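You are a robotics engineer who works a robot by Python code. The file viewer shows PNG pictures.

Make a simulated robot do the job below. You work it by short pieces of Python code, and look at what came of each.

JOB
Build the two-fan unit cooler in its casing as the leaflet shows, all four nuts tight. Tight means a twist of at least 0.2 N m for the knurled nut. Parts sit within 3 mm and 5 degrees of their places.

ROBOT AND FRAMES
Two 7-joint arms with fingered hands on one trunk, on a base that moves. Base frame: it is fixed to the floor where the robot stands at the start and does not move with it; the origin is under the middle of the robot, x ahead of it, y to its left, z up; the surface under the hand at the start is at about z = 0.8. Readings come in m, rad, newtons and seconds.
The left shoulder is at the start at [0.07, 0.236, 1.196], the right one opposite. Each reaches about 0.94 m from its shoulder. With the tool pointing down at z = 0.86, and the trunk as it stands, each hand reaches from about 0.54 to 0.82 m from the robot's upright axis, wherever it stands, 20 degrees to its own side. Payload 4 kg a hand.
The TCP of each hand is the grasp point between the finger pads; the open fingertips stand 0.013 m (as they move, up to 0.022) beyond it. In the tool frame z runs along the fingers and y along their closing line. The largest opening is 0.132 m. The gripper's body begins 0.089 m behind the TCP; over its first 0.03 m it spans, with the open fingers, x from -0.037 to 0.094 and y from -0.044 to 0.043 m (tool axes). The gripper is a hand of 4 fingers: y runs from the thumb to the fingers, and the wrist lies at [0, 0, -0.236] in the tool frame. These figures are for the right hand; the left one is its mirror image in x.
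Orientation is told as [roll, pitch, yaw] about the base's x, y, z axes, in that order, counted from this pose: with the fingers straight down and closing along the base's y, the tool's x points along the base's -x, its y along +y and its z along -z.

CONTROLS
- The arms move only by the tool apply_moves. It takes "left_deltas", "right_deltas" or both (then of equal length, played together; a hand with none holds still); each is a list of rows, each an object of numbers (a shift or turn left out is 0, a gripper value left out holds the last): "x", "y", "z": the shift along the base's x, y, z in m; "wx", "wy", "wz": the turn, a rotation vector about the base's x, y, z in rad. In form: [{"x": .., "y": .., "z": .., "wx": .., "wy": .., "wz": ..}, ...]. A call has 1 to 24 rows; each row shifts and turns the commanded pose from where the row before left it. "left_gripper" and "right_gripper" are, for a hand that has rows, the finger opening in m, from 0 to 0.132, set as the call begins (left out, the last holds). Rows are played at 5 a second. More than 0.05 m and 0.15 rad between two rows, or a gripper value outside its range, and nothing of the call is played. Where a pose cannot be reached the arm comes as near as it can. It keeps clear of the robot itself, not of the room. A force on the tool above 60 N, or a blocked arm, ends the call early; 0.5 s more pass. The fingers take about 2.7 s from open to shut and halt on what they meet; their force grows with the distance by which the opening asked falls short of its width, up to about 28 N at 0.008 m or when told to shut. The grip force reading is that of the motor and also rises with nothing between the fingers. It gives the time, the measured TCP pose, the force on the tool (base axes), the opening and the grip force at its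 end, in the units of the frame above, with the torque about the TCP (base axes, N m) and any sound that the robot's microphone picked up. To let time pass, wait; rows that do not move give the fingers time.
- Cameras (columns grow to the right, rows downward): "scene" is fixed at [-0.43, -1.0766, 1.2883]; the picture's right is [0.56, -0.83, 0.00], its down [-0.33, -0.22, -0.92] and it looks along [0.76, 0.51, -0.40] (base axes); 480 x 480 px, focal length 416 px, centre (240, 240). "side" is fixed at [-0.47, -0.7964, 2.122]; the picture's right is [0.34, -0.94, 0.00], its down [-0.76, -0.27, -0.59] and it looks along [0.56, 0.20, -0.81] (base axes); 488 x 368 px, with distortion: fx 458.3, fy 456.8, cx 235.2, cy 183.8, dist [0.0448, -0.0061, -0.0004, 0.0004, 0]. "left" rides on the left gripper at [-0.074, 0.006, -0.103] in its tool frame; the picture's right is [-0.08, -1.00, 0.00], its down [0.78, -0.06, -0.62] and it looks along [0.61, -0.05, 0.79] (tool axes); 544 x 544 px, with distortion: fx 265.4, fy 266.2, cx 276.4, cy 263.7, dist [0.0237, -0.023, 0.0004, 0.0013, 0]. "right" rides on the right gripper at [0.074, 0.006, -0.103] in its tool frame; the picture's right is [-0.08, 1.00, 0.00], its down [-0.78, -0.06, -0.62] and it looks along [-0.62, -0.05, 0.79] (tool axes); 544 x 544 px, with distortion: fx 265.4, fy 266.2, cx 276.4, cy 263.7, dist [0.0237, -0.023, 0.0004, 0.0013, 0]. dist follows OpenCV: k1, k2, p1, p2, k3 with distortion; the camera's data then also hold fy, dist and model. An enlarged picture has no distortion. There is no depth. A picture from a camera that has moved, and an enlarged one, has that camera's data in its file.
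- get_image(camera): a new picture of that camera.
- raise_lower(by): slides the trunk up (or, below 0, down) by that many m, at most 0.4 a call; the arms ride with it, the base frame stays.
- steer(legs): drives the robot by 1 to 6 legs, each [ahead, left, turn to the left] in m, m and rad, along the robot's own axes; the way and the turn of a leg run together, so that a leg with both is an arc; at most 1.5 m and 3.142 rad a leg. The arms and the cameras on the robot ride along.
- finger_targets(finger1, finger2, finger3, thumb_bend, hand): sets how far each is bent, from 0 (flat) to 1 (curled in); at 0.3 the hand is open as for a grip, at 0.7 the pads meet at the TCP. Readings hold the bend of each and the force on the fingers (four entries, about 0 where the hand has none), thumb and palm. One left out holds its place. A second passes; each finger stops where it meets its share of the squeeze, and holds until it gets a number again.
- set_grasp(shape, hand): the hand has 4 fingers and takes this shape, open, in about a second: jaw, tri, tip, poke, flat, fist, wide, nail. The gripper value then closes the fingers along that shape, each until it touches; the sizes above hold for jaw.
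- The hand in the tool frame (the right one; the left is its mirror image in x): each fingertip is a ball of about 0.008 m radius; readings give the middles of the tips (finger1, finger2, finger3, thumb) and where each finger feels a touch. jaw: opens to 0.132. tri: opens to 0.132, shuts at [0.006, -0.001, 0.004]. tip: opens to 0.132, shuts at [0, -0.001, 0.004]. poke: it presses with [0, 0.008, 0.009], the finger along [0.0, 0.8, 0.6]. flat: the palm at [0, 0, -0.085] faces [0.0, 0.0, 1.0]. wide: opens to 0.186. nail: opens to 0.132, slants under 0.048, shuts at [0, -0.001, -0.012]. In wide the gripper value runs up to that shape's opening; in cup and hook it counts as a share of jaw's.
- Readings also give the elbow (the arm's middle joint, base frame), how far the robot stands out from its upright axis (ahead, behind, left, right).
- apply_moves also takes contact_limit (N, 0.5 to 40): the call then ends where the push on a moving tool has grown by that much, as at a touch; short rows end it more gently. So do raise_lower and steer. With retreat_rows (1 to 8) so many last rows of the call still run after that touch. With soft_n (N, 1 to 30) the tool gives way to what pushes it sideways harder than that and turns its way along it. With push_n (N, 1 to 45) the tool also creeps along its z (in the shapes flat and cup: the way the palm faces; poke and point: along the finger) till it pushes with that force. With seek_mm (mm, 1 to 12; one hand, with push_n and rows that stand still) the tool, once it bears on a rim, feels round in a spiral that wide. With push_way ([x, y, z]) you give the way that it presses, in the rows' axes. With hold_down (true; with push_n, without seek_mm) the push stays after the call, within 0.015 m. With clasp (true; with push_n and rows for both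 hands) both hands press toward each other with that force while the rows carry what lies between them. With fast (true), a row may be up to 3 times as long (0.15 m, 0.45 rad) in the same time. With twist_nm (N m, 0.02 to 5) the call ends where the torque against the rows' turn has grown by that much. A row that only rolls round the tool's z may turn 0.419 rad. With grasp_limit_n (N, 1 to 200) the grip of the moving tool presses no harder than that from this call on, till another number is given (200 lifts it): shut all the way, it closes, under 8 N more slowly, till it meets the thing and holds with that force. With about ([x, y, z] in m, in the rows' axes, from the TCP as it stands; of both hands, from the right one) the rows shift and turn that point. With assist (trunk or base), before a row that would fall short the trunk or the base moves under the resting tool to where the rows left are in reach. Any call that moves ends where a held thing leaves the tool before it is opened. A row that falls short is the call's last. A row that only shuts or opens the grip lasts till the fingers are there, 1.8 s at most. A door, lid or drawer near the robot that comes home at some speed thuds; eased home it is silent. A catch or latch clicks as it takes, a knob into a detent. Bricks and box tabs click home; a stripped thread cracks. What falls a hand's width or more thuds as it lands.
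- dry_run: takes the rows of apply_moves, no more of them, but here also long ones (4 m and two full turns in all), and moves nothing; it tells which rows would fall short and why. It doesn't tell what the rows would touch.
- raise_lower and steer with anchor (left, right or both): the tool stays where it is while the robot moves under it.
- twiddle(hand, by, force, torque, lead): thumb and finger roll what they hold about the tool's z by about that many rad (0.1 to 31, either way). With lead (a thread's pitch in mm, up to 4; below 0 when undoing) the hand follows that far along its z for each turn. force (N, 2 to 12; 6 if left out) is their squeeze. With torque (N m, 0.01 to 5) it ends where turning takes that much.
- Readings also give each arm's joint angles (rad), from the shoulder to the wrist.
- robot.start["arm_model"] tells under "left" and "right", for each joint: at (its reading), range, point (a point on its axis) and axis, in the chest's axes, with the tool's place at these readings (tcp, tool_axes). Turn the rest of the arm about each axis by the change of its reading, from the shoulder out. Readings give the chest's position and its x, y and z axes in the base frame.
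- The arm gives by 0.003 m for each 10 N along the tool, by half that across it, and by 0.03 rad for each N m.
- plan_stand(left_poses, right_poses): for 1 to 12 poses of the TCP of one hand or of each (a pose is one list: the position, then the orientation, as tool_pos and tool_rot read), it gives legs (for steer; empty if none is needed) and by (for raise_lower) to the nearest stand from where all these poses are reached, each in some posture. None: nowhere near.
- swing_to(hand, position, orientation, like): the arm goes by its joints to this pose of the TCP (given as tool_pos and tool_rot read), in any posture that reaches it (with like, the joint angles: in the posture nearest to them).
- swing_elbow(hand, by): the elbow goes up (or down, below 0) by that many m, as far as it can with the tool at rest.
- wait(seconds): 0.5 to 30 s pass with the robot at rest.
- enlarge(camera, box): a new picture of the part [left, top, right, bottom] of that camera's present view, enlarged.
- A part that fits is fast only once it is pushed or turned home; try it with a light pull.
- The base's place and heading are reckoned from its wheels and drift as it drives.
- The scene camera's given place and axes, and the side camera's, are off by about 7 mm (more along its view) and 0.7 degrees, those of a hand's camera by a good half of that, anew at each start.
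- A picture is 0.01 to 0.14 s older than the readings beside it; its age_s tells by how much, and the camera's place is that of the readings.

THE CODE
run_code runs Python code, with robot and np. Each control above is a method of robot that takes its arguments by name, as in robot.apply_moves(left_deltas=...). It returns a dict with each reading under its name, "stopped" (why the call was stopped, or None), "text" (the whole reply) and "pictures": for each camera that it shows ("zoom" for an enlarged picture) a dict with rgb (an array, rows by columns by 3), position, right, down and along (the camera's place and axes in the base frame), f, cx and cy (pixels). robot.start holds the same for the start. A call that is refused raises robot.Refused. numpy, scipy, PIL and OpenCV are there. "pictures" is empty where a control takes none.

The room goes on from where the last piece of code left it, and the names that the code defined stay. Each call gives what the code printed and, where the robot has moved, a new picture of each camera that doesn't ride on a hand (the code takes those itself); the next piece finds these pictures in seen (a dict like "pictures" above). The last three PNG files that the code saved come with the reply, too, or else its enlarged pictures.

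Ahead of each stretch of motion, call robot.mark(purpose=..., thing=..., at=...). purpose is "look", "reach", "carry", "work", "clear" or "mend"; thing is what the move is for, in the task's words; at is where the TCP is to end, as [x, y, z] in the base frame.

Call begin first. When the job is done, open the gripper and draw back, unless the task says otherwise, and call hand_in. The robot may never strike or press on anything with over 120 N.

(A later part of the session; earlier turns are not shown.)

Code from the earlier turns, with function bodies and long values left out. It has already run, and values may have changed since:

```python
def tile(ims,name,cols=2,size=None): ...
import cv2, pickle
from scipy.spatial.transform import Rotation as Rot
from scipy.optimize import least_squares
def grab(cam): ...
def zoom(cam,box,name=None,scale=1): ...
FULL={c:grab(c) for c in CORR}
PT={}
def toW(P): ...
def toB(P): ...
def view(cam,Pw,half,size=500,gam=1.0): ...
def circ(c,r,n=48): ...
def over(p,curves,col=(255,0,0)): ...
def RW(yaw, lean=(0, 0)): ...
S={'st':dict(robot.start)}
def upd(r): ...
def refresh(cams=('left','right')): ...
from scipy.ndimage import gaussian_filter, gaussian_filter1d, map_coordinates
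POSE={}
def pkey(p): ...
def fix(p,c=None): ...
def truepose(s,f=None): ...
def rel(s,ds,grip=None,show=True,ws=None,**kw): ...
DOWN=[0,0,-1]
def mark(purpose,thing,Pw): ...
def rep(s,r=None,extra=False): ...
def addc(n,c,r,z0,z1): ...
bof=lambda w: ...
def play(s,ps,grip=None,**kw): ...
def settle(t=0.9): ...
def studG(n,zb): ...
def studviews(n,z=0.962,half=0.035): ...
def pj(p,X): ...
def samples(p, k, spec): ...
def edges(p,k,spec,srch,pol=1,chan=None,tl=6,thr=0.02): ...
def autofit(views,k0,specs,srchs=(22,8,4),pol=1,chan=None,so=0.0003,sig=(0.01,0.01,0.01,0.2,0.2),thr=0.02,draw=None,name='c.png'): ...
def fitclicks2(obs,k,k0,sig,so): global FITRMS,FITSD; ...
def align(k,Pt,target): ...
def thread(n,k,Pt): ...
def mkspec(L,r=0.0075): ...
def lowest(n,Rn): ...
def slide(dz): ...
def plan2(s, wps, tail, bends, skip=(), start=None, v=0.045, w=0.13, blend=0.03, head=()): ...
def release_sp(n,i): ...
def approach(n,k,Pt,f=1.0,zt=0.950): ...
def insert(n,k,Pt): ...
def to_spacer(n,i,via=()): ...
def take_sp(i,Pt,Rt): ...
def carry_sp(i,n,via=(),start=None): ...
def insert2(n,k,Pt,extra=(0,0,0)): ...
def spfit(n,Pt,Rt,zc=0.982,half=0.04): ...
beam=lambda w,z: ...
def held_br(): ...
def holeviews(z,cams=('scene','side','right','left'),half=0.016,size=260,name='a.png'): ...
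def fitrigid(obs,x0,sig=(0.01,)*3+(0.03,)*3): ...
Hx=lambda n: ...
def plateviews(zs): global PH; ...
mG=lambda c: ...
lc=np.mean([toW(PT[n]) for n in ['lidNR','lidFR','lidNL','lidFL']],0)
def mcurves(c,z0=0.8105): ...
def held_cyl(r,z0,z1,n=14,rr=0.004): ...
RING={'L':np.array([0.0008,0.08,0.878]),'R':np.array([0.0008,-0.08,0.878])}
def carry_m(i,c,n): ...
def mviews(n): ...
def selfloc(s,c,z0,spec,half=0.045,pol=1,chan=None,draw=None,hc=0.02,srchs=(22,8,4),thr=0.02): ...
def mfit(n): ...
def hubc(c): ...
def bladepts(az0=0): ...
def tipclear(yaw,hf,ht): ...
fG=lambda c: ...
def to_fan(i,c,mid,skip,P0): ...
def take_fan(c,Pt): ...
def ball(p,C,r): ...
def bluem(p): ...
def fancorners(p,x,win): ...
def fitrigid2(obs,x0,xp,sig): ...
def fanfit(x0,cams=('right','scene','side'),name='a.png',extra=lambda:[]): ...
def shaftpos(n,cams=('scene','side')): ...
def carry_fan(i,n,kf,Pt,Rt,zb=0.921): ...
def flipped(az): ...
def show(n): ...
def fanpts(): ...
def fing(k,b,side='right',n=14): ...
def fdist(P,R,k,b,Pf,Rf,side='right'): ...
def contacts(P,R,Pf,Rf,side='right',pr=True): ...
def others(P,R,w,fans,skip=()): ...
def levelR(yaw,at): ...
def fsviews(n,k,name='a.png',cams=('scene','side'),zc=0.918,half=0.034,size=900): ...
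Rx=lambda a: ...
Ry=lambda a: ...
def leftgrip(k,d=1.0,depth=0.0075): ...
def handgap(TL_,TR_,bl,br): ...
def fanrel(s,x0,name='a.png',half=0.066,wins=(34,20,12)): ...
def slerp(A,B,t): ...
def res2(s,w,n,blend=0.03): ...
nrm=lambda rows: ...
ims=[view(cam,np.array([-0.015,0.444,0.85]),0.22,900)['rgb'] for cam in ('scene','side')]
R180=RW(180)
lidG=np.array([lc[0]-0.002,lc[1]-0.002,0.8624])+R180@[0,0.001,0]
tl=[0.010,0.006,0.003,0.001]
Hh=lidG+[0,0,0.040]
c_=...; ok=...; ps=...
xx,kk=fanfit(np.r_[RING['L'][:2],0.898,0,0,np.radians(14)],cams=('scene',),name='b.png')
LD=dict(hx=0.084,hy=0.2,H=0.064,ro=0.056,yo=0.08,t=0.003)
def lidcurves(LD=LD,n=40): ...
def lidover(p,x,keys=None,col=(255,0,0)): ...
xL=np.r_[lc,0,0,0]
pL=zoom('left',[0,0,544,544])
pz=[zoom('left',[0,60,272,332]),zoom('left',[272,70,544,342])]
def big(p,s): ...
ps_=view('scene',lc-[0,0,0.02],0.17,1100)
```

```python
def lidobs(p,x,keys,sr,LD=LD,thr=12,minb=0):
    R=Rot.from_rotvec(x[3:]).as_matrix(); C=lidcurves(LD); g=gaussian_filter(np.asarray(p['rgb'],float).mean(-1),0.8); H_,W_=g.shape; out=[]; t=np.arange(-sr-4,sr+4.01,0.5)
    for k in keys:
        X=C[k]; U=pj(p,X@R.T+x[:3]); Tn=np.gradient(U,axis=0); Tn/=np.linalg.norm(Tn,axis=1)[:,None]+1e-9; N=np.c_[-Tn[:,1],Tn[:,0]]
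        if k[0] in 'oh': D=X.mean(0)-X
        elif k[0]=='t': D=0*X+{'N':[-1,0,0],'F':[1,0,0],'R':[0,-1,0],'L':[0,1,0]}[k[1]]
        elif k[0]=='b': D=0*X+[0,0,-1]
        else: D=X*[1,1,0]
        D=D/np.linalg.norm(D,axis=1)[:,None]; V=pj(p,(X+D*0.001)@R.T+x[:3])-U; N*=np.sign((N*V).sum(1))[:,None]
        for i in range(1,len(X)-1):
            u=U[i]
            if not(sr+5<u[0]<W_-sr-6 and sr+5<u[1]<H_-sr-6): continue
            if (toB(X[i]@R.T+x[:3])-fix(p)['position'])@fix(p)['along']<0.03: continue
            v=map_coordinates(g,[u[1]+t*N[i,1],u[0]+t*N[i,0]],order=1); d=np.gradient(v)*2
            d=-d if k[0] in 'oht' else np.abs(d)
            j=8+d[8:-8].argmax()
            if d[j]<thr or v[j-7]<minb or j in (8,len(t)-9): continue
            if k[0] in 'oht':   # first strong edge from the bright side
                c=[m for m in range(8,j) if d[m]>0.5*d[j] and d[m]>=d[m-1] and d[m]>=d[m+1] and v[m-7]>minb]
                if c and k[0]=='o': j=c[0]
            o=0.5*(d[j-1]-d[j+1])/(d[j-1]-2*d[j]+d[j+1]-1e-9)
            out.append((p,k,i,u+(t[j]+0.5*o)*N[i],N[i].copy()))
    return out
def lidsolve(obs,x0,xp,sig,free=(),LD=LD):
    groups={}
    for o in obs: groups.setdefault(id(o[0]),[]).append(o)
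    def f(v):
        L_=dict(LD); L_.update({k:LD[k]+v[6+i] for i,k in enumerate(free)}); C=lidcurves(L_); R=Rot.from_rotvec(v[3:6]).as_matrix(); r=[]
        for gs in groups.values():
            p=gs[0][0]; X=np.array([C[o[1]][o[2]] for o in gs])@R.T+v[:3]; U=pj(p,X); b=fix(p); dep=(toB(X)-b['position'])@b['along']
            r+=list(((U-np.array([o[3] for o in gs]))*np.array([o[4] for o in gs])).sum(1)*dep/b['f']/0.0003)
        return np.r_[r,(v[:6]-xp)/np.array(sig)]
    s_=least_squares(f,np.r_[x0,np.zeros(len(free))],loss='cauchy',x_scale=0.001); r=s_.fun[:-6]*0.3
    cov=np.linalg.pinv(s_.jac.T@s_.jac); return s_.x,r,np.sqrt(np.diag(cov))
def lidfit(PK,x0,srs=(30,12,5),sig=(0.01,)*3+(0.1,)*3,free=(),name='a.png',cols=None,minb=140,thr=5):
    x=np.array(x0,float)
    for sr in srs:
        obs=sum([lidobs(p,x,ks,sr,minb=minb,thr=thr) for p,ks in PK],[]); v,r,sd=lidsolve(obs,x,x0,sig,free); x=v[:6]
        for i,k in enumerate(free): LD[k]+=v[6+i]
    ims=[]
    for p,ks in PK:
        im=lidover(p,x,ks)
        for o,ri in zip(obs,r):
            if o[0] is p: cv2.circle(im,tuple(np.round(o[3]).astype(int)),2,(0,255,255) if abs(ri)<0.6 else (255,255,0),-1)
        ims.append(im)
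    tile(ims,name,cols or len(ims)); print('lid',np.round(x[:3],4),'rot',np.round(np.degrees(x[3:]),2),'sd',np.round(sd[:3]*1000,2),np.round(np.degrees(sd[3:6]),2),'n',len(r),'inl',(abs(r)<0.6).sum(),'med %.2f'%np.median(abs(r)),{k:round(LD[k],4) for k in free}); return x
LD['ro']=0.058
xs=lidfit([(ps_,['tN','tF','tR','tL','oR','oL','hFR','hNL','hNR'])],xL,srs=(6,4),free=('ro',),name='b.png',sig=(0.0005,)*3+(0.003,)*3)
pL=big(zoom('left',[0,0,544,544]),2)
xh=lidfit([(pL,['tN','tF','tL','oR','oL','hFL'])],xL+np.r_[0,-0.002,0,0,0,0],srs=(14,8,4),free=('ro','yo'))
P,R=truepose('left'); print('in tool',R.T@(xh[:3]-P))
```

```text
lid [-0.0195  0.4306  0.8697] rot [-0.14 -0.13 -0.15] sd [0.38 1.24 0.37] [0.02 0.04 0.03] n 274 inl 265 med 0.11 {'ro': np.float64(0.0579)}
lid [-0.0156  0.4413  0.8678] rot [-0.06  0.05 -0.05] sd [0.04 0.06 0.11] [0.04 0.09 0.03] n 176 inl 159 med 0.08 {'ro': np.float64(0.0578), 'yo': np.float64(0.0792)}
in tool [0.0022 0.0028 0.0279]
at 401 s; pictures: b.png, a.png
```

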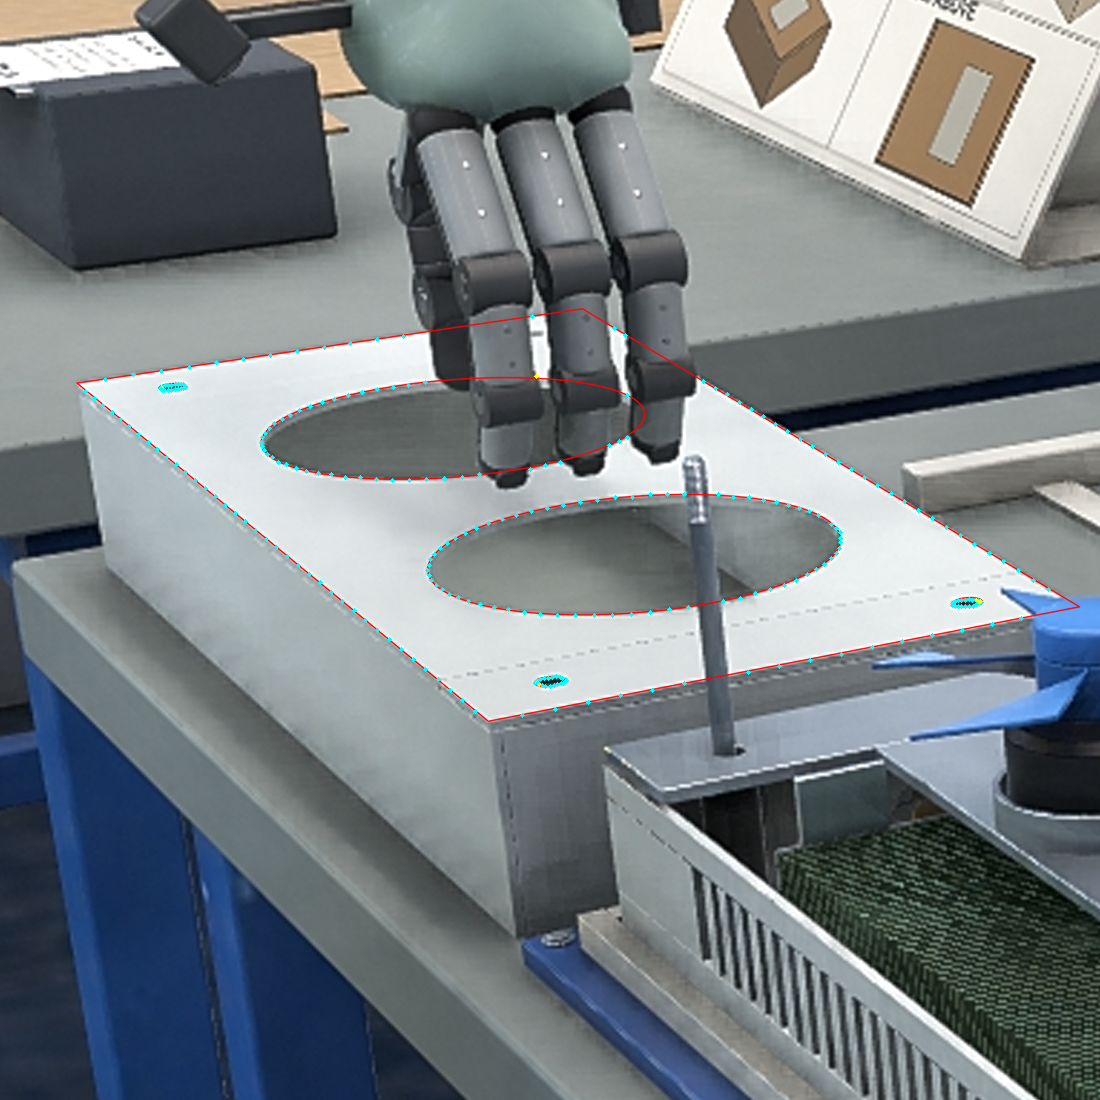

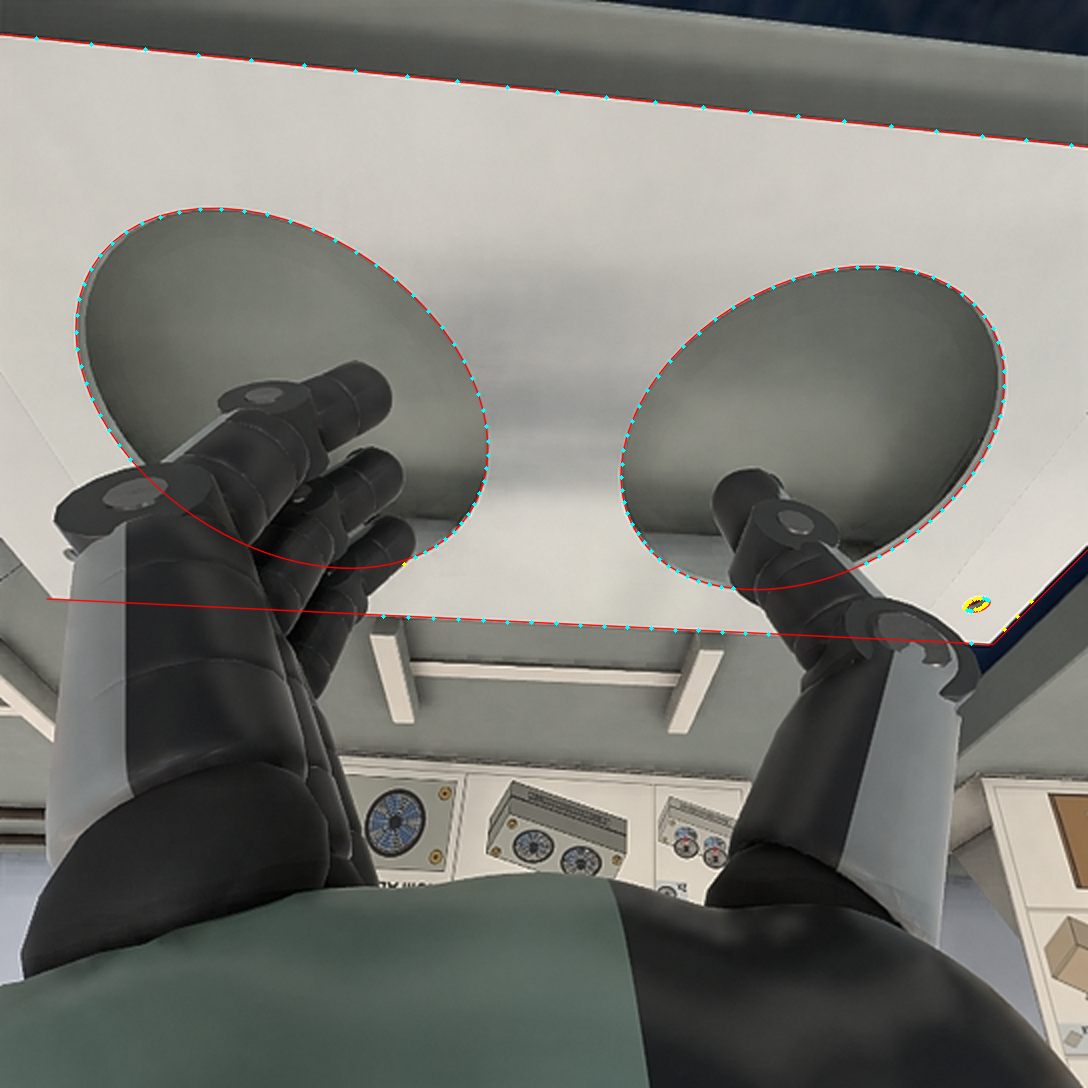

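```python
def lidsolve(obs,x0,xp,sig,free=(),LD=LD):
    groups={}
    for o in obs: groups.setdefault(id(o[0]),[]).append(o)
    def f(v):
        L_=dict(LD); L_.update({k:LD[k]+v[6+i] for i,k in enumerate(free)}); C=lidcurves(L_); R=Rot.from_rotvec(v[3:6]).as_matrix(); r=[]
        for gs in groups.values():
            p=gs[0][0]; X=np.array([C[o[1]][o[2]] for o in gs])@R.T+v[:3]; U=pj(p,X); b=fix(p); dep=(toB(X)-b['position'])@b['along']
            r+=list(((U-np.array([o[3] for o in gs]))*np.array([o[4] for o in gs])).sum(1)*dep/b['f']/0.0003)
        r=np.array(r); return np.r_[np.sign(r)*np.sqrt(np.log1p(r*r)),(v[:6]-xp)/np.array(sig)]
    s_=least_squares(f,np.r_[x0,np.zeros(len(free))],x_scale=0.001); r=np.sign(s_.fun[:-6])*np.sqrt(np.expm1(s_.fun[:-6]**2))*0.3
    cov=np.linalg.pinv(s_.jac.T@s_.jac); return s_.x,r,np.sqrt(np.diag(cov))
LD.update(yo=0.08,ro=0.0585,hx=0.085,hy=0.201)
xs=lidfit([(ps_,['tN','tF','tR','tL','oR','oL','hFR','hNL','hNR'])],xL,srs=(6,4),free=('ro','hx','hy'),name='b.png',sig=(0.0001,)*3+(0.001,)*3)
xh=lidfit([(pL,['tN','tF','tL','oR','oL','hFL'])],xh,srs=(8,4),free=('ro','hx','hy'))
P,R=truepose('left'); print('in tool',R.T@(xh[:3]-P))
```

```text
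lid [-0.0152  0.444   0.8656] rot [-0.   -0.03 -0.01] sd [0.05 0.09 0.04] [0.01 0.03 0.02] n 274 inl 272 med 0.09 {'ro': np.float64(0.0584), 'hx': np.float64(0.0851), 'hy': np.float64(0.2005)}
lid [-0.0147  0.4413  0.8664] rot [-0.05  0.11 -0.05] sd [0.06 0.05 0.06] [0.03 0.07 0.02] n 182 inl 180 med 0.05 {'ro': np.float64(0.0585), 'hx': np.float64(0.085), 'hy': np.float64(0.2)}
in tool [0.003  0.0028 0.0293]
at 401 s; pictures: b.png, a.png
```

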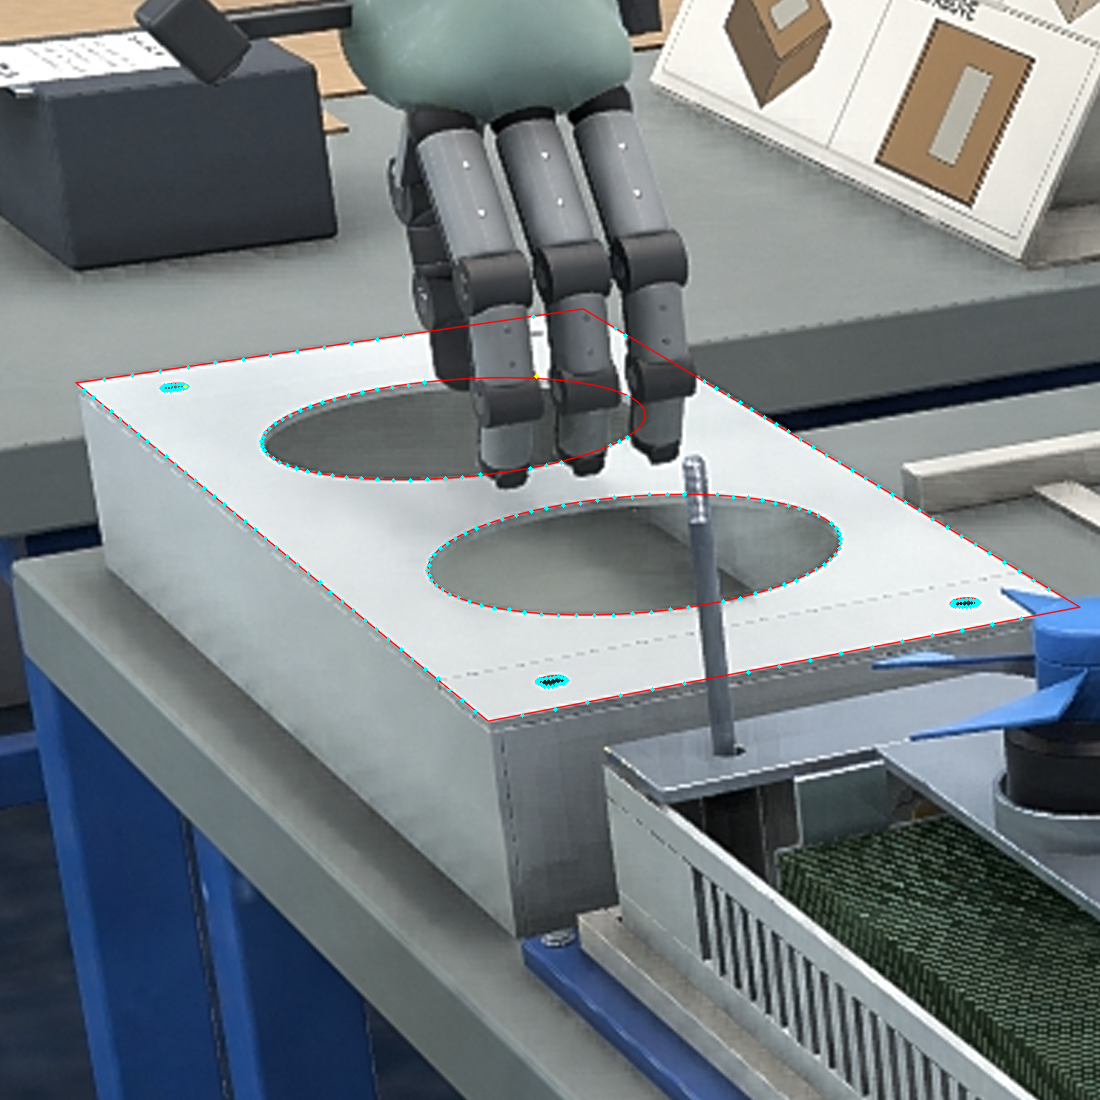

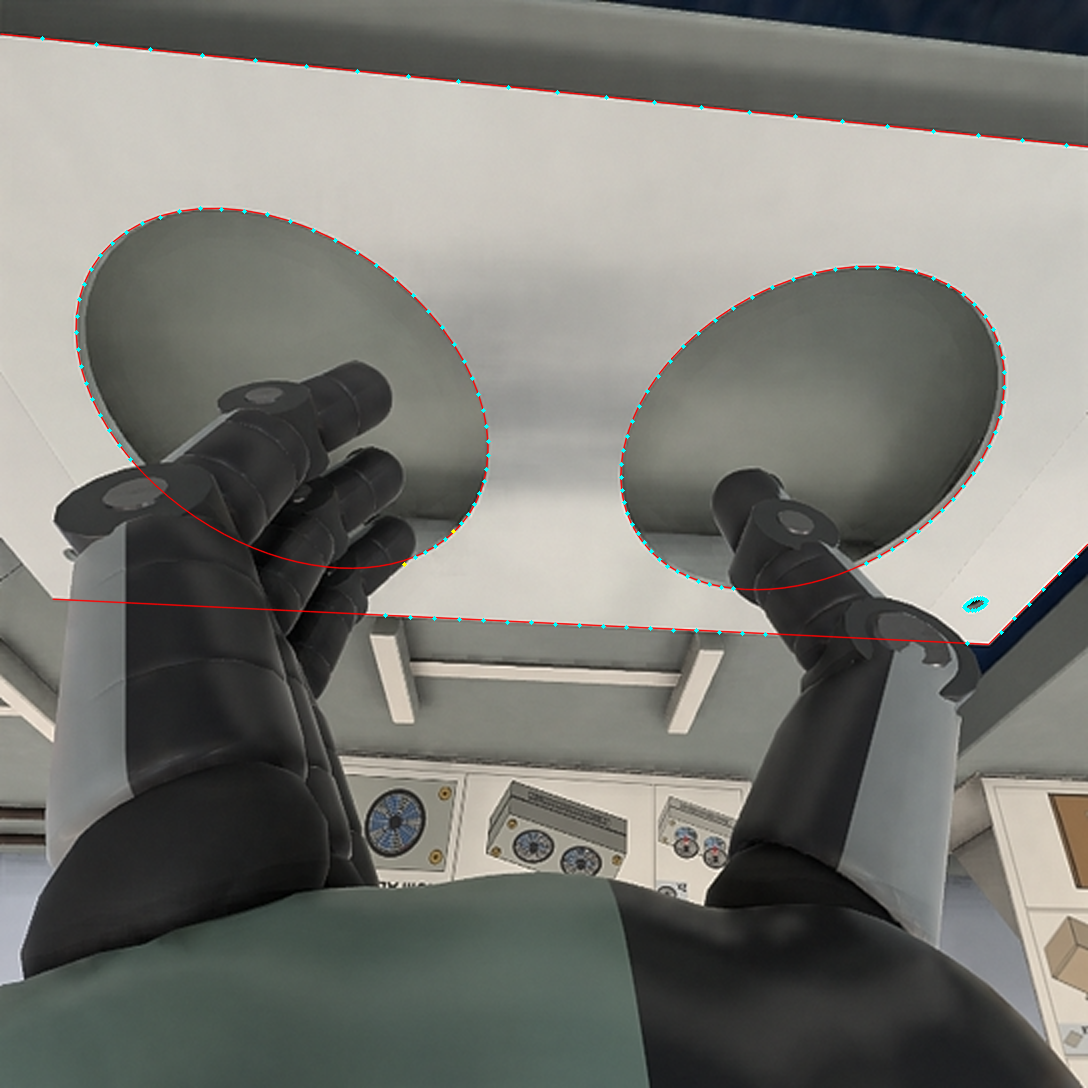

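```python
Rl=Rot.from_rotvec(xh[3:]).as_matrix(); Rdes=Rl@RW(180); Pdes=xh[:3]-Rdes@np.array([0,-0.0008,-0.0035])
d=Pdes-P; w=Rot.from_matrix(Rdes@R.T).as_rotvec(); print(d,np.degrees(w))
fr=np.array([0.25,0.27,0.22,0.14,0.08,0.04]); fl=np.array([0.4,0.35,0.25,0,0,0])
rel('left',[d*[0,0,1]*a+d*[1,1,0]*b*0.9 for a,b in zip(fr,fl)],ws=[w*b for b in fl],contact_limit=3); settle()
def lidhand(x0,name='a.png',keys=('tN','tF','tL','oR','oL','hFL'),srs=(24,10,4)):
    FULL['left']=grab('left'); POSE.pop(pkey(FULL['left']),None); p=big(zoom('left',[0,0,544,544]),2)
    x=lidfit([(p,list(keys))],x0,srs=srs,name=name,minb=120); P,R=truepose('left'); Rl=Rot.from_rotvec(x[3:]).as_matrix()
    print('in tool',np.round(R.T@(x[:3]-P)*1000,1),'rel rot',np.round(np.degrees(Rot.from_matrix(Rl@RW(180)@R.T).as_rotvec()),2)); return x,P,R
xh,P,R=lidhand(xh)
```

```text
[ 0.0029 -0.0035 -0.0328] [-0.3321 -0.06   -0.2906]
left t=402.7 [-0.0144  0.4388  0.8629] yaw 179.8 lean (-0.1,-0.2) F [-0.6 -0.2 -0.5] T [-0.02 -0.02  0.  ] open 0.0825 grip 0.0 | stop: -
lid [-0.0152  0.4404  0.8657] rot [-0.    0.17 -0.1 ] sd [0.04 0.06 0.07] [0.03 0.06 0.03] n 145 inl 145 med 0.06 {}
in tool [-0.3 -0.7 -3.4] rel rot [-0.09  0.28  0.16]
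at 403 s; pictures: scene, side, a.png
```

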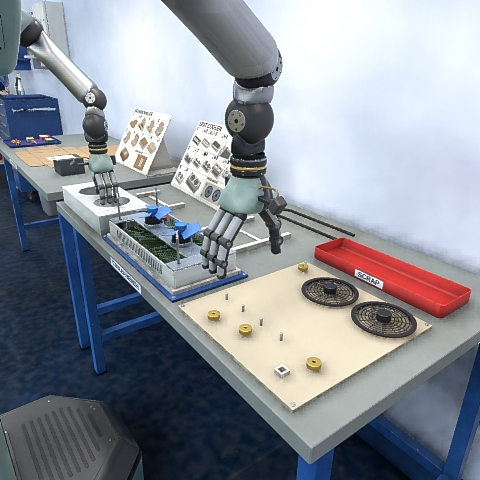

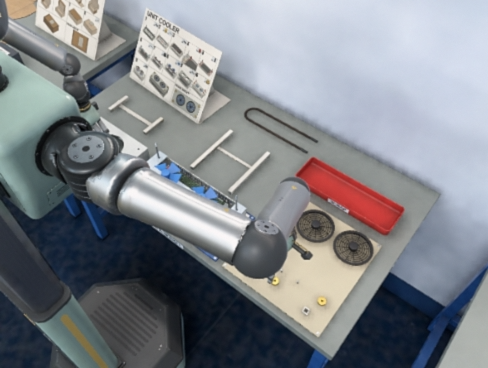

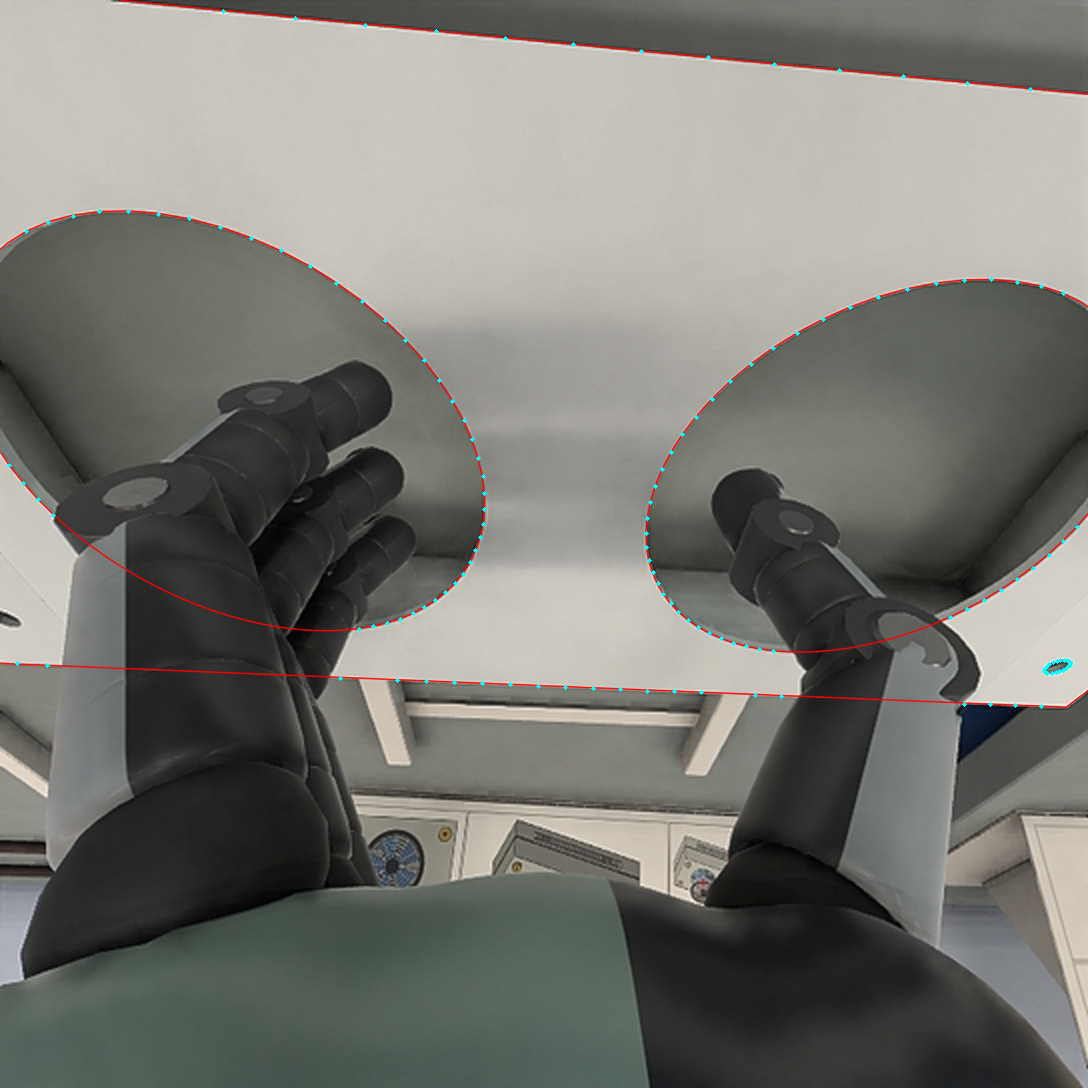

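```python
rel('left',[(0,0,0)],grip=0.0,grasp_limit_n=14); upd(robot.wait(seconds=0.6)); rep('left',extra=True)
xh,P,R=lidhand(xh)
```

```text
left t=406.2 [-0.0142  0.4385  0.863 ] yaw 179.7 lean (-0.1,-0.2) F [ 1.4  0.2 -0.2] T [ 0.09 -0.02  0.02] open 0.0359 grip 13.6 | stop: -
left t=406.8 [-0.014   0.4385  0.863 ] yaw 179.8 lean (-0.1,-0.3) F [ 0.   0.2 -1.5] T [0.09 0.01 0.02] open 0.0357 grip 14.4 | stop: -
   q [1.31, 0.98, -2.16, 1.75, -0.78, -0.28, 0.68] cz 1.4465 ff [4.6, 3.8, 4.4, 0.0, 11.6, 0.0] tips(mm) [[-23.7, 26.3, 4.8], [0.1, 21.0, 5.2], [23.4, 27.4, 4.4], [0.1, -27.5, 2.4]]
   meanF [ 0.2  0.1 -0.6]   touch [[-25.0, 24.0, -1.1], [-0.4, 18.5, -1.3], [25.3, 24.6, -0.3], [0.1, -22.0, -0.2]]
lid [-0.0143  0.4404  0.8681] rot [-0.76  0.1  -0.05] sd [0.04 0.06 0.07] [0.02 0.06 0.03] n 136 inl 132 med 0.05 {}
in tool [-0.1 -0.2 -5.8] rel rot [-0.9   0.23  0.1 ]
at 407 s; pictures: scene, side, a.png
```

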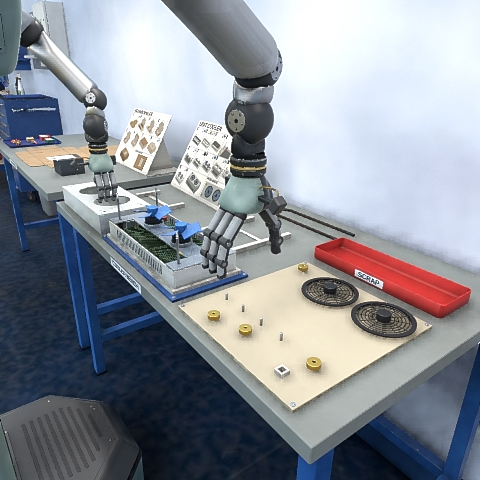

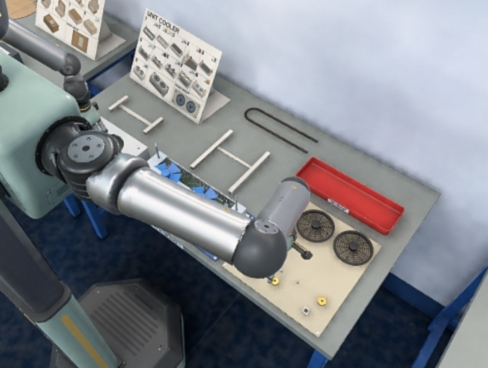

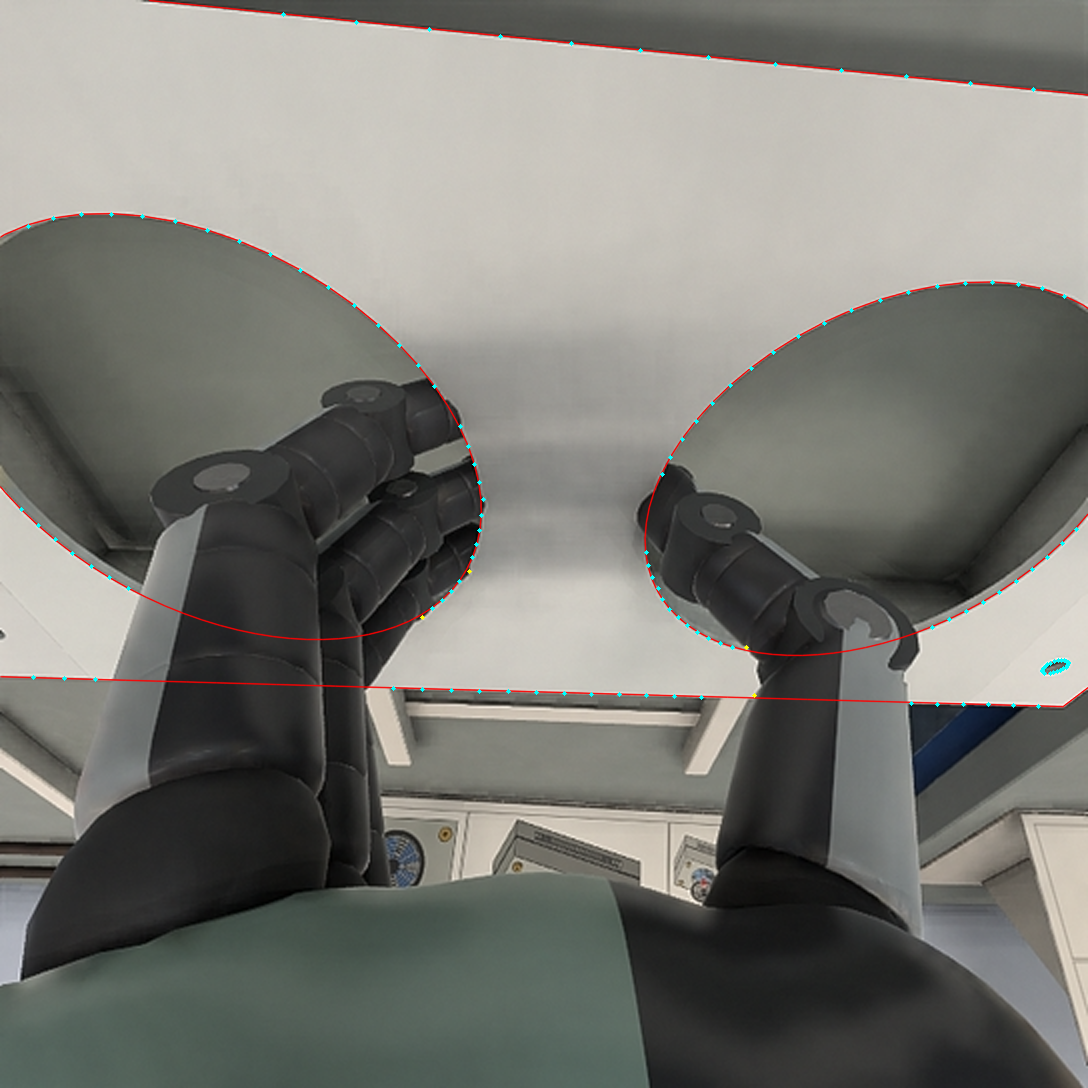

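```python
mark('carry','lid',[0,0,0.928])
rel('left',[(0,0,0.003),(0,0,0.005),(0,0,0.007),(0,0,0.006),(0,0,0.004)]); upd(robot.wait(seconds=1.0)); rep('left',extra=True)
xh,P,R=lidhand(xh+np.r_[0,0,0.025,-0.02,0,0],srs=(40,20,10,4))
tile([view('scene',lc,0.2,900)['rgb']],'b.png',1)
```

```text
left t=408.8 [-0.0158  0.4412  0.8867] yaw 179.8 lean (0.2,-0.1) F [ 0.5 -0.  -6. ] T [ 0.16 -0.01 -0.05] open 0.0308 grip 13.4 | stop: -
left t=409.8 [-0.0157  0.4411  0.8868] yaw 179.8 lean (0.2,-0.1) F [ 0.2  0.8 -7.9] T [0.22 0.   0.01] open 0.0308 grip 13.7 | stop: -
   q [1.35, 1.03, -2.15, 1.81, -0.84, -0.28, 0.7] cz 1.4465 ff [3.4, 3.9, 3.4, 0.0, 9.4, 0.0] tips(mm) [[-23.1, 21.9, 4.2], [0.4, 16.9, 3.7], [22.4, 22.3, 4.7], [-0.1, -25.1, 3.0]]
   meanF [-0.1  0.  -6.8]   touch [[-25.0, 27.8, -7.5], [0.0, 21.8, -8.5], [25.3, 27.9, -9.2], [0.0, -17.5, -0.8]]
lid [-0.0156  0.4391  0.8975] rot [-6.05 -0.09  0.75] sd [0.11 0.07 0.17] [0.14 0.12 0.08] n 72 inl 61 med 0.13 {}
in tool [ 0.1  3.  -9.4] rel rot [-6.13 -0.27  0.9 ]
at 410 s; pictures: scene, side, a.png, b.png
```

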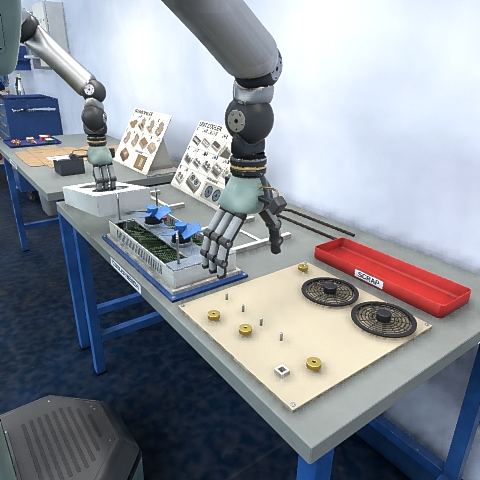

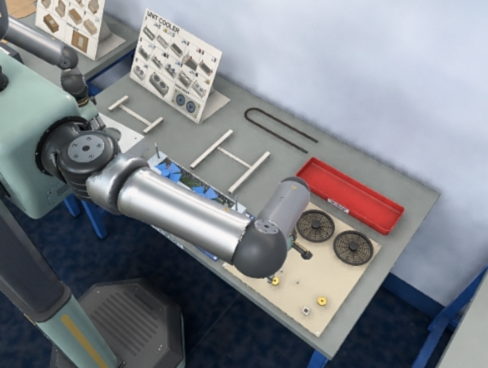

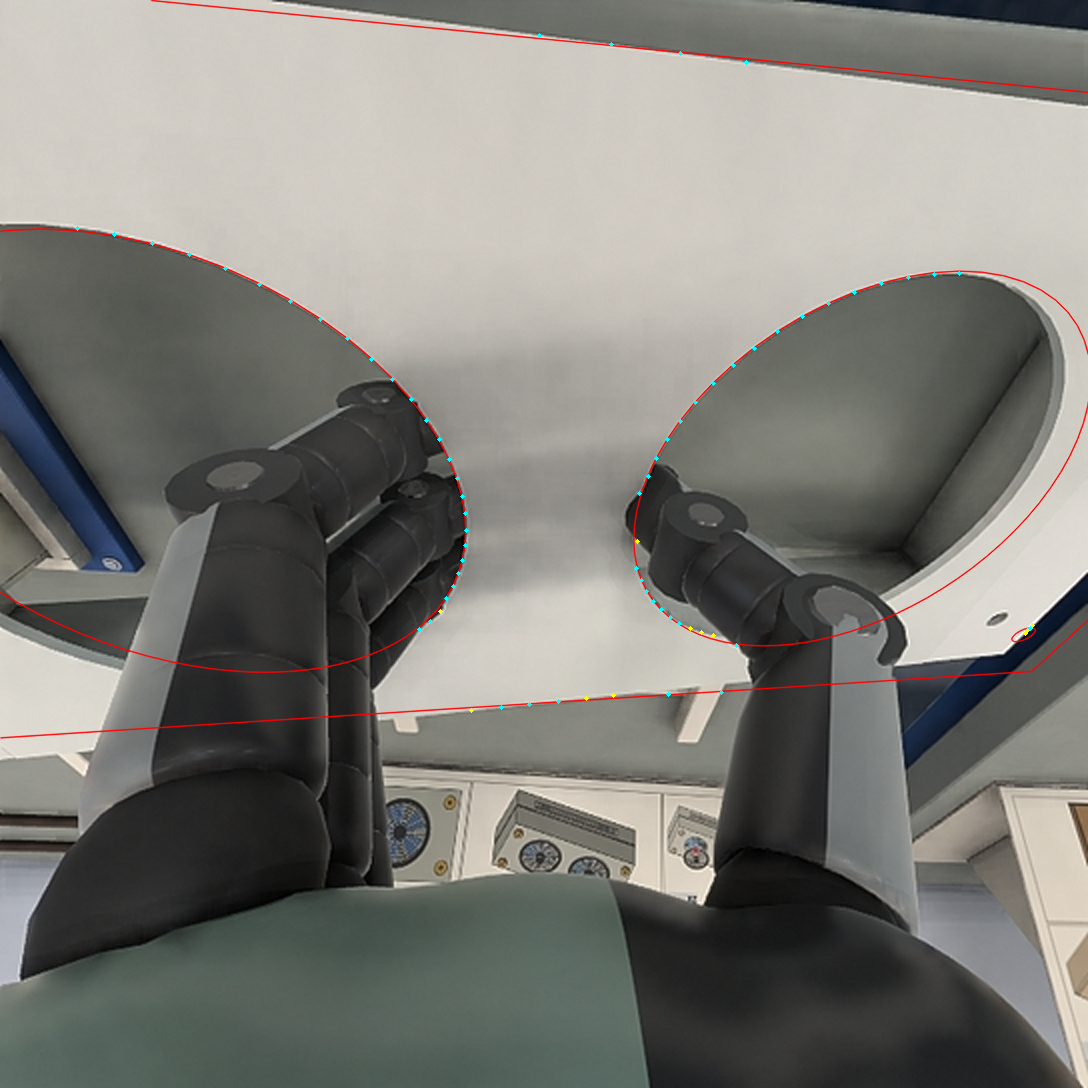

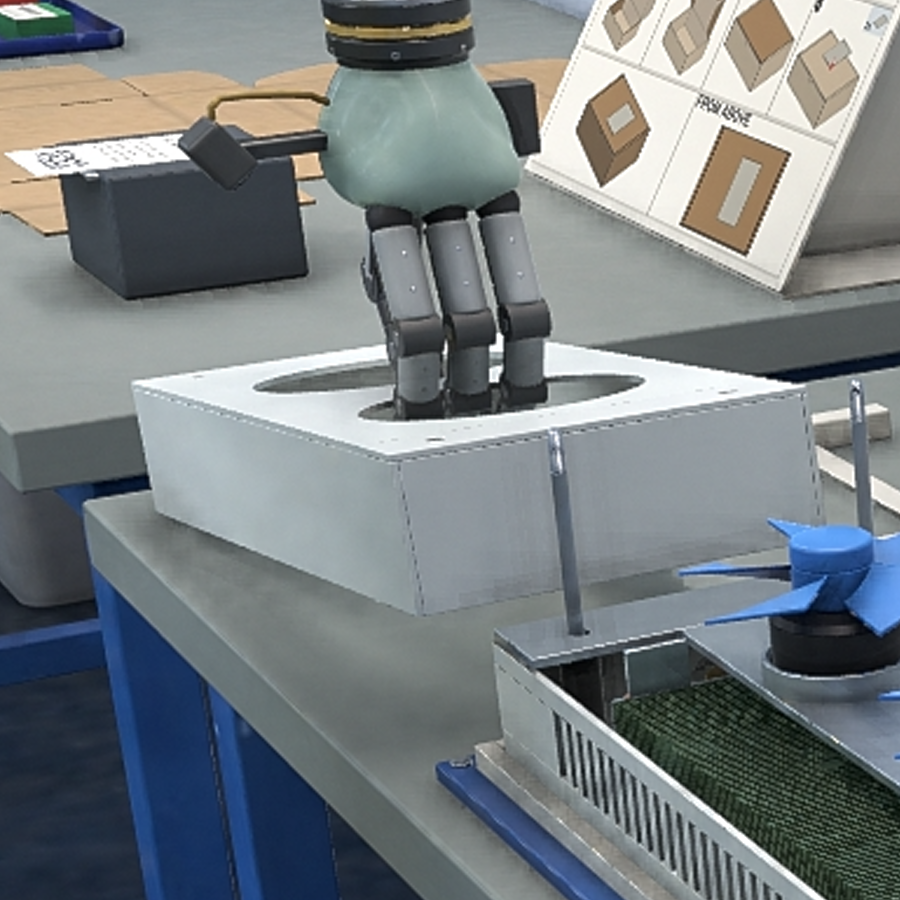

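```python
upd(robot.wait(seconds=0.6)); rep('left',extra=True); print(S['last']['left_bend'])
xh,P,R=lidhand(np.r_[-0.0152,0.438,0.899,np.radians(-9.5),0,0],srs=(40,20,10,4))
Rl=Rot.from_rotvec(xh[3:]).as_matrix(); print('left bottom',Rl@[0,0.2,-0.064]+xh[:3],'right bottom',Rl@[0,-0.2,-0.064]+xh[:3])
p=view('scene',lc,0.2,1000); tile([lidover(p,xh+np.r_[0,0.003,-0.0005,0,0,0],['tN','tF','tR','tL','bN','bR','vNR','vNL'])],'b.png',1)
```

```text
left t=410.4 [-0.0157  0.4411  0.8868] yaw 179.8 lean (0.2,-0.1) F [ 0.2 -0.6 -6.8] T [ 0.18 -0.01 -0.01] open 0.0308 grip 14.1 | stop: -
   q [1.35, 1.03, -2.15, 1.81, -0.84, -0.28, 0.7] cz 1.4465 ff [3.3, 3.9, 3.4, 0.0, 9.3, 0.0] tips(mm) [[-23.1, 21.9, 4.2], [0.4, 16.9, 3.7], [22.4, 22.3, 4.7], [-0.1, -25.1, 3.0]]
   meanF [ 0.2  0.2 -6.5]   touch [[-25.1, 27.2, -7.8], [-0.3, 21.1, -8.1], [24.8, 28.4, -9.5], [-0.4, -18.0, -0.9]]
[0.62, 0.65, 0.62, 0.6]
lid [-0.0158  0.4393  0.898 ] rot [-9.14  0.19 -0.1 ] sd [0.05 0.06 0.07] [0.03 0.05 0.03] n 143 inl 139 med 0.07 {}
in tool [-0.1  2.8 -9.8] rel rot [-9.21  0.02  0.05]
left bottom [-0.0157  0.6266  0.803 ] right bottom [-0.0163  0.2317  0.8666]
at 410 s; pictures: scene, side, a.png, b.png
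```

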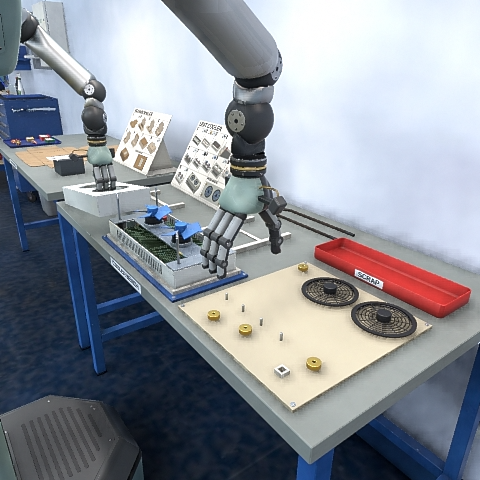

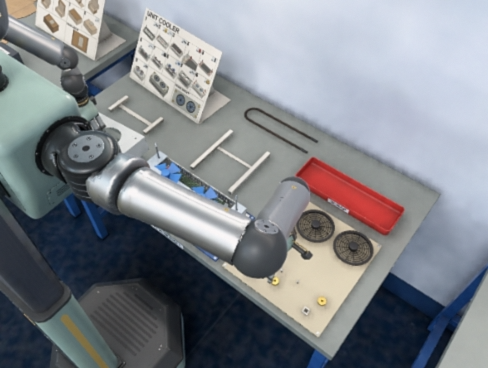

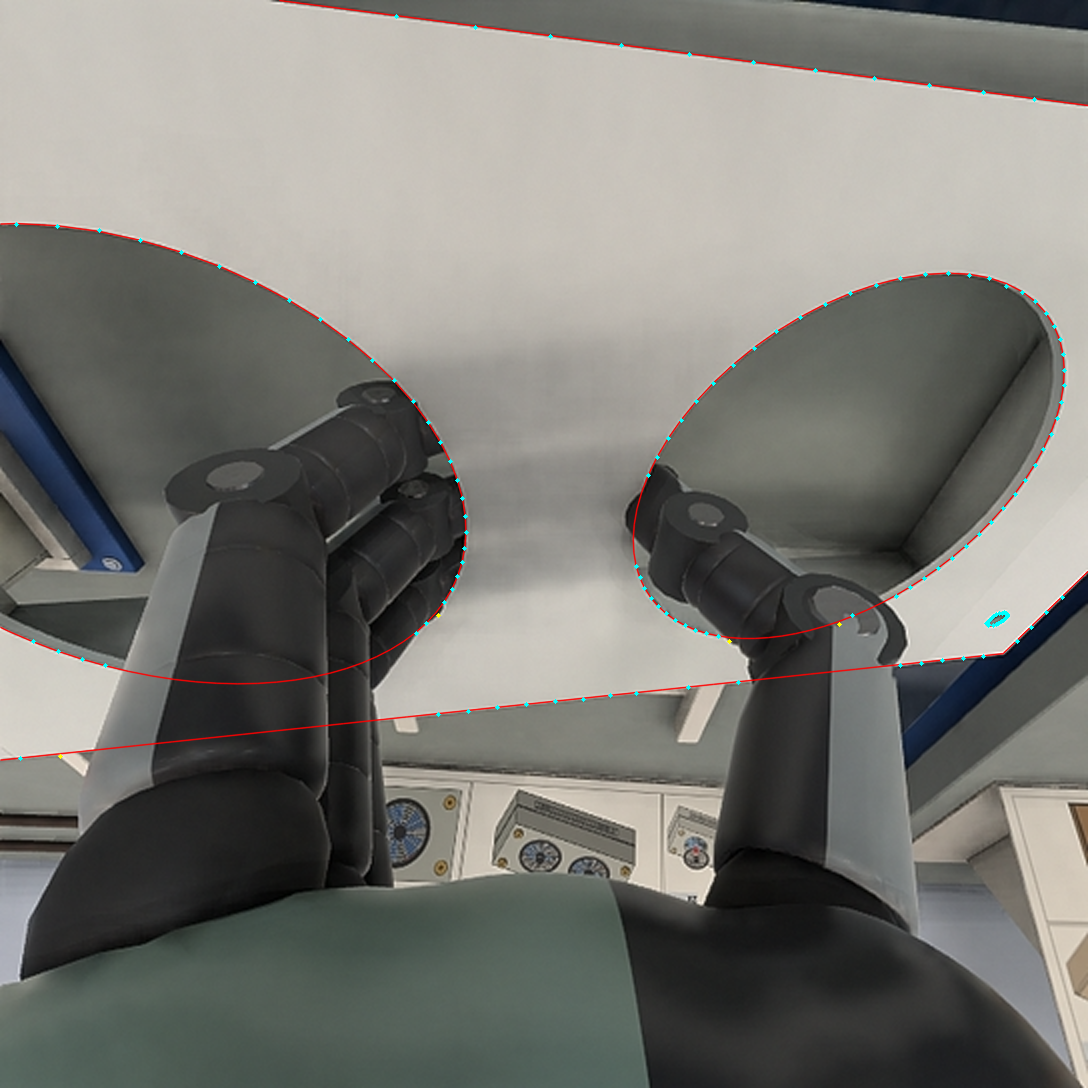

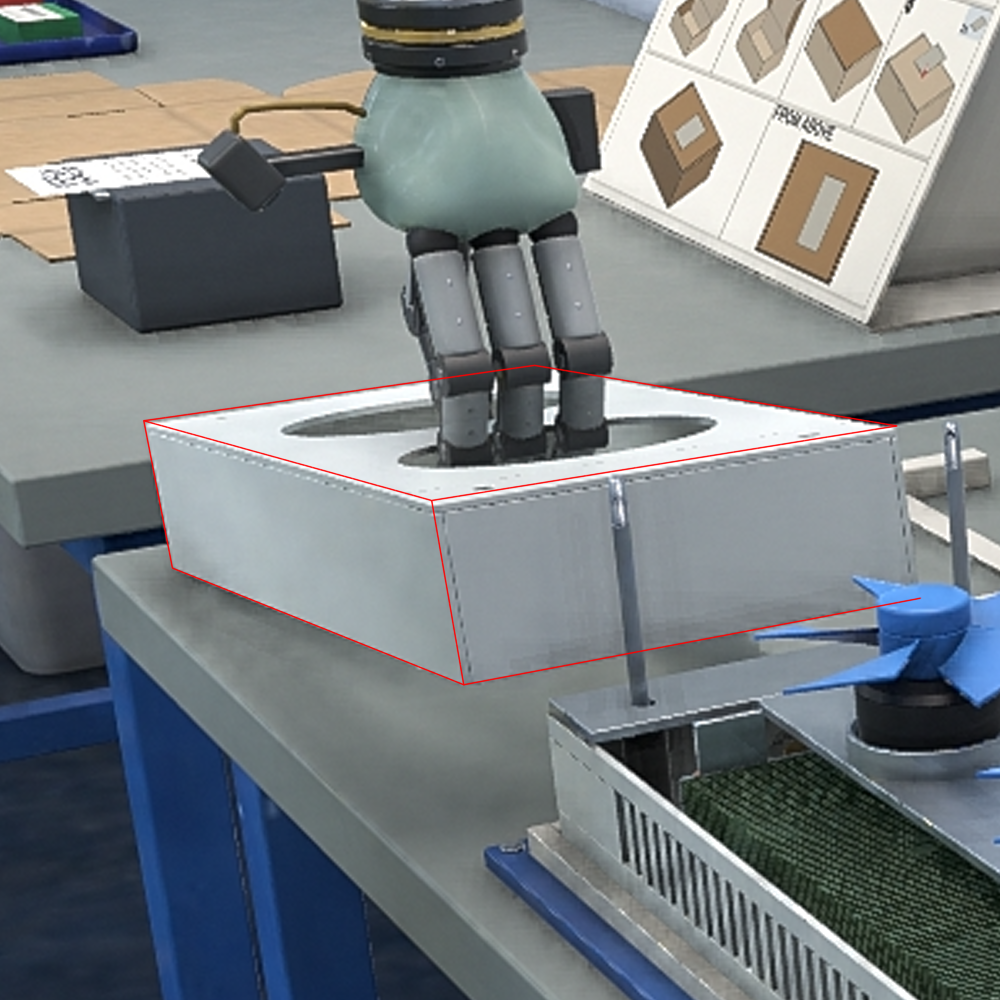

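```python
mark('mend','lid',[-0.0152,0.4427,0.857])
rel('left',[(0.0004,0.0005,-0.005),(0.0004,0.0005,-0.007),(0,0.0005,-0.007),(0,0,-0.005),(0,0,-0.003),(0,0,-0.002),(0,0,-0.001)]); rep('left',extra=True)
upd(robot.finger_targets(hand='left',finger1=0.57,finger2=0.60,finger3=0.57,thumb_bend=0.64)); upd(robot.wait(seconds=1.0)); rep('left',extra=True); print(S['last']['left_bend'])
xh,P,R=lidhand(np.r_[-0.0152,0.4404,0.8665,0,0,0],srs=(40,20,10,4))
```

```text
left t=412.2 [-0.0149  0.4421  0.8558] yaw 179.8 lean (0.2,-0.0) F [-0.2 -0.1 -6. ] T [ 0.11  0.03 -0.05] open 0.0302 grip 14.1 | stop: -
left t=412.2 [-0.0149  0.4421  0.8558] yaw 179.8 lean (0.2,-0.0) F [-0.2 -0.1 -6. ] T [ 0.11  0.03 -0.05] open 0.0302 grip 14.1 | stop: -
   q [1.28, 0.98, -2.15, 1.73, -0.78, -0.27, 0.67] cz 1.4465 ff [3.5, 3.3, 3.6, 0.1, 8.4, 0.0] tips(mm) [[-23.1, 21.9, 4.2], [0.4, 16.9, 3.7], [22.4, 22.3, 4.7], [-0.3, -21.8, 2.0]]
   touch [[-24.9, 27.1, -8.1], [0.2, 21.9, -7.7], [25.3, 28.1, -9.5], [-0.2, -19.2, -6.6]]
left t=414.2 [-0.0149  0.4421  0.8559] yaw 179.8 lean (0.2,-0.0) F [ 0.  -0.1 -7.5] T [ 0.15 -0.    0.  ] open 0.0415 grip 4.6 | stop: -
   q [1.28, 0.98, -2.15, 1.73, -0.78, -0.27, 0.67] cz 1.4465 ff [2.1, 1.9, 2.0, 0.0, 3.3, 0.0] tips(mm) [[-22.4, 34.1, 4.5], [-0.2, 28.6, 2.7], [23.4, 34.9, 4.8], [-0.6, -16.9, 5.3]]
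   meanF [-0.2 -0.1 -6.8]   touch [[-26.0, 33.3, -3.9], [0.4, 27.6, -3.9], [26.4, 34.4, -4.2], [0.4, -13.8, -4.5]]
[0.54, 0.58, 0.54, 0.67]
lid [-0.0141  0.4341  0.8674] rot [-0.14  0.08 -0.32] sd [0.05 0.06 0.07] [0.03 0.06 0.03] n 139 inl 138 med 0.06 {}
in tool [ 0.   8.6 -9.6] rel rot [-0.22 -0.06 -0.16]
at 414 s; pictures: scene, side, a.png
```

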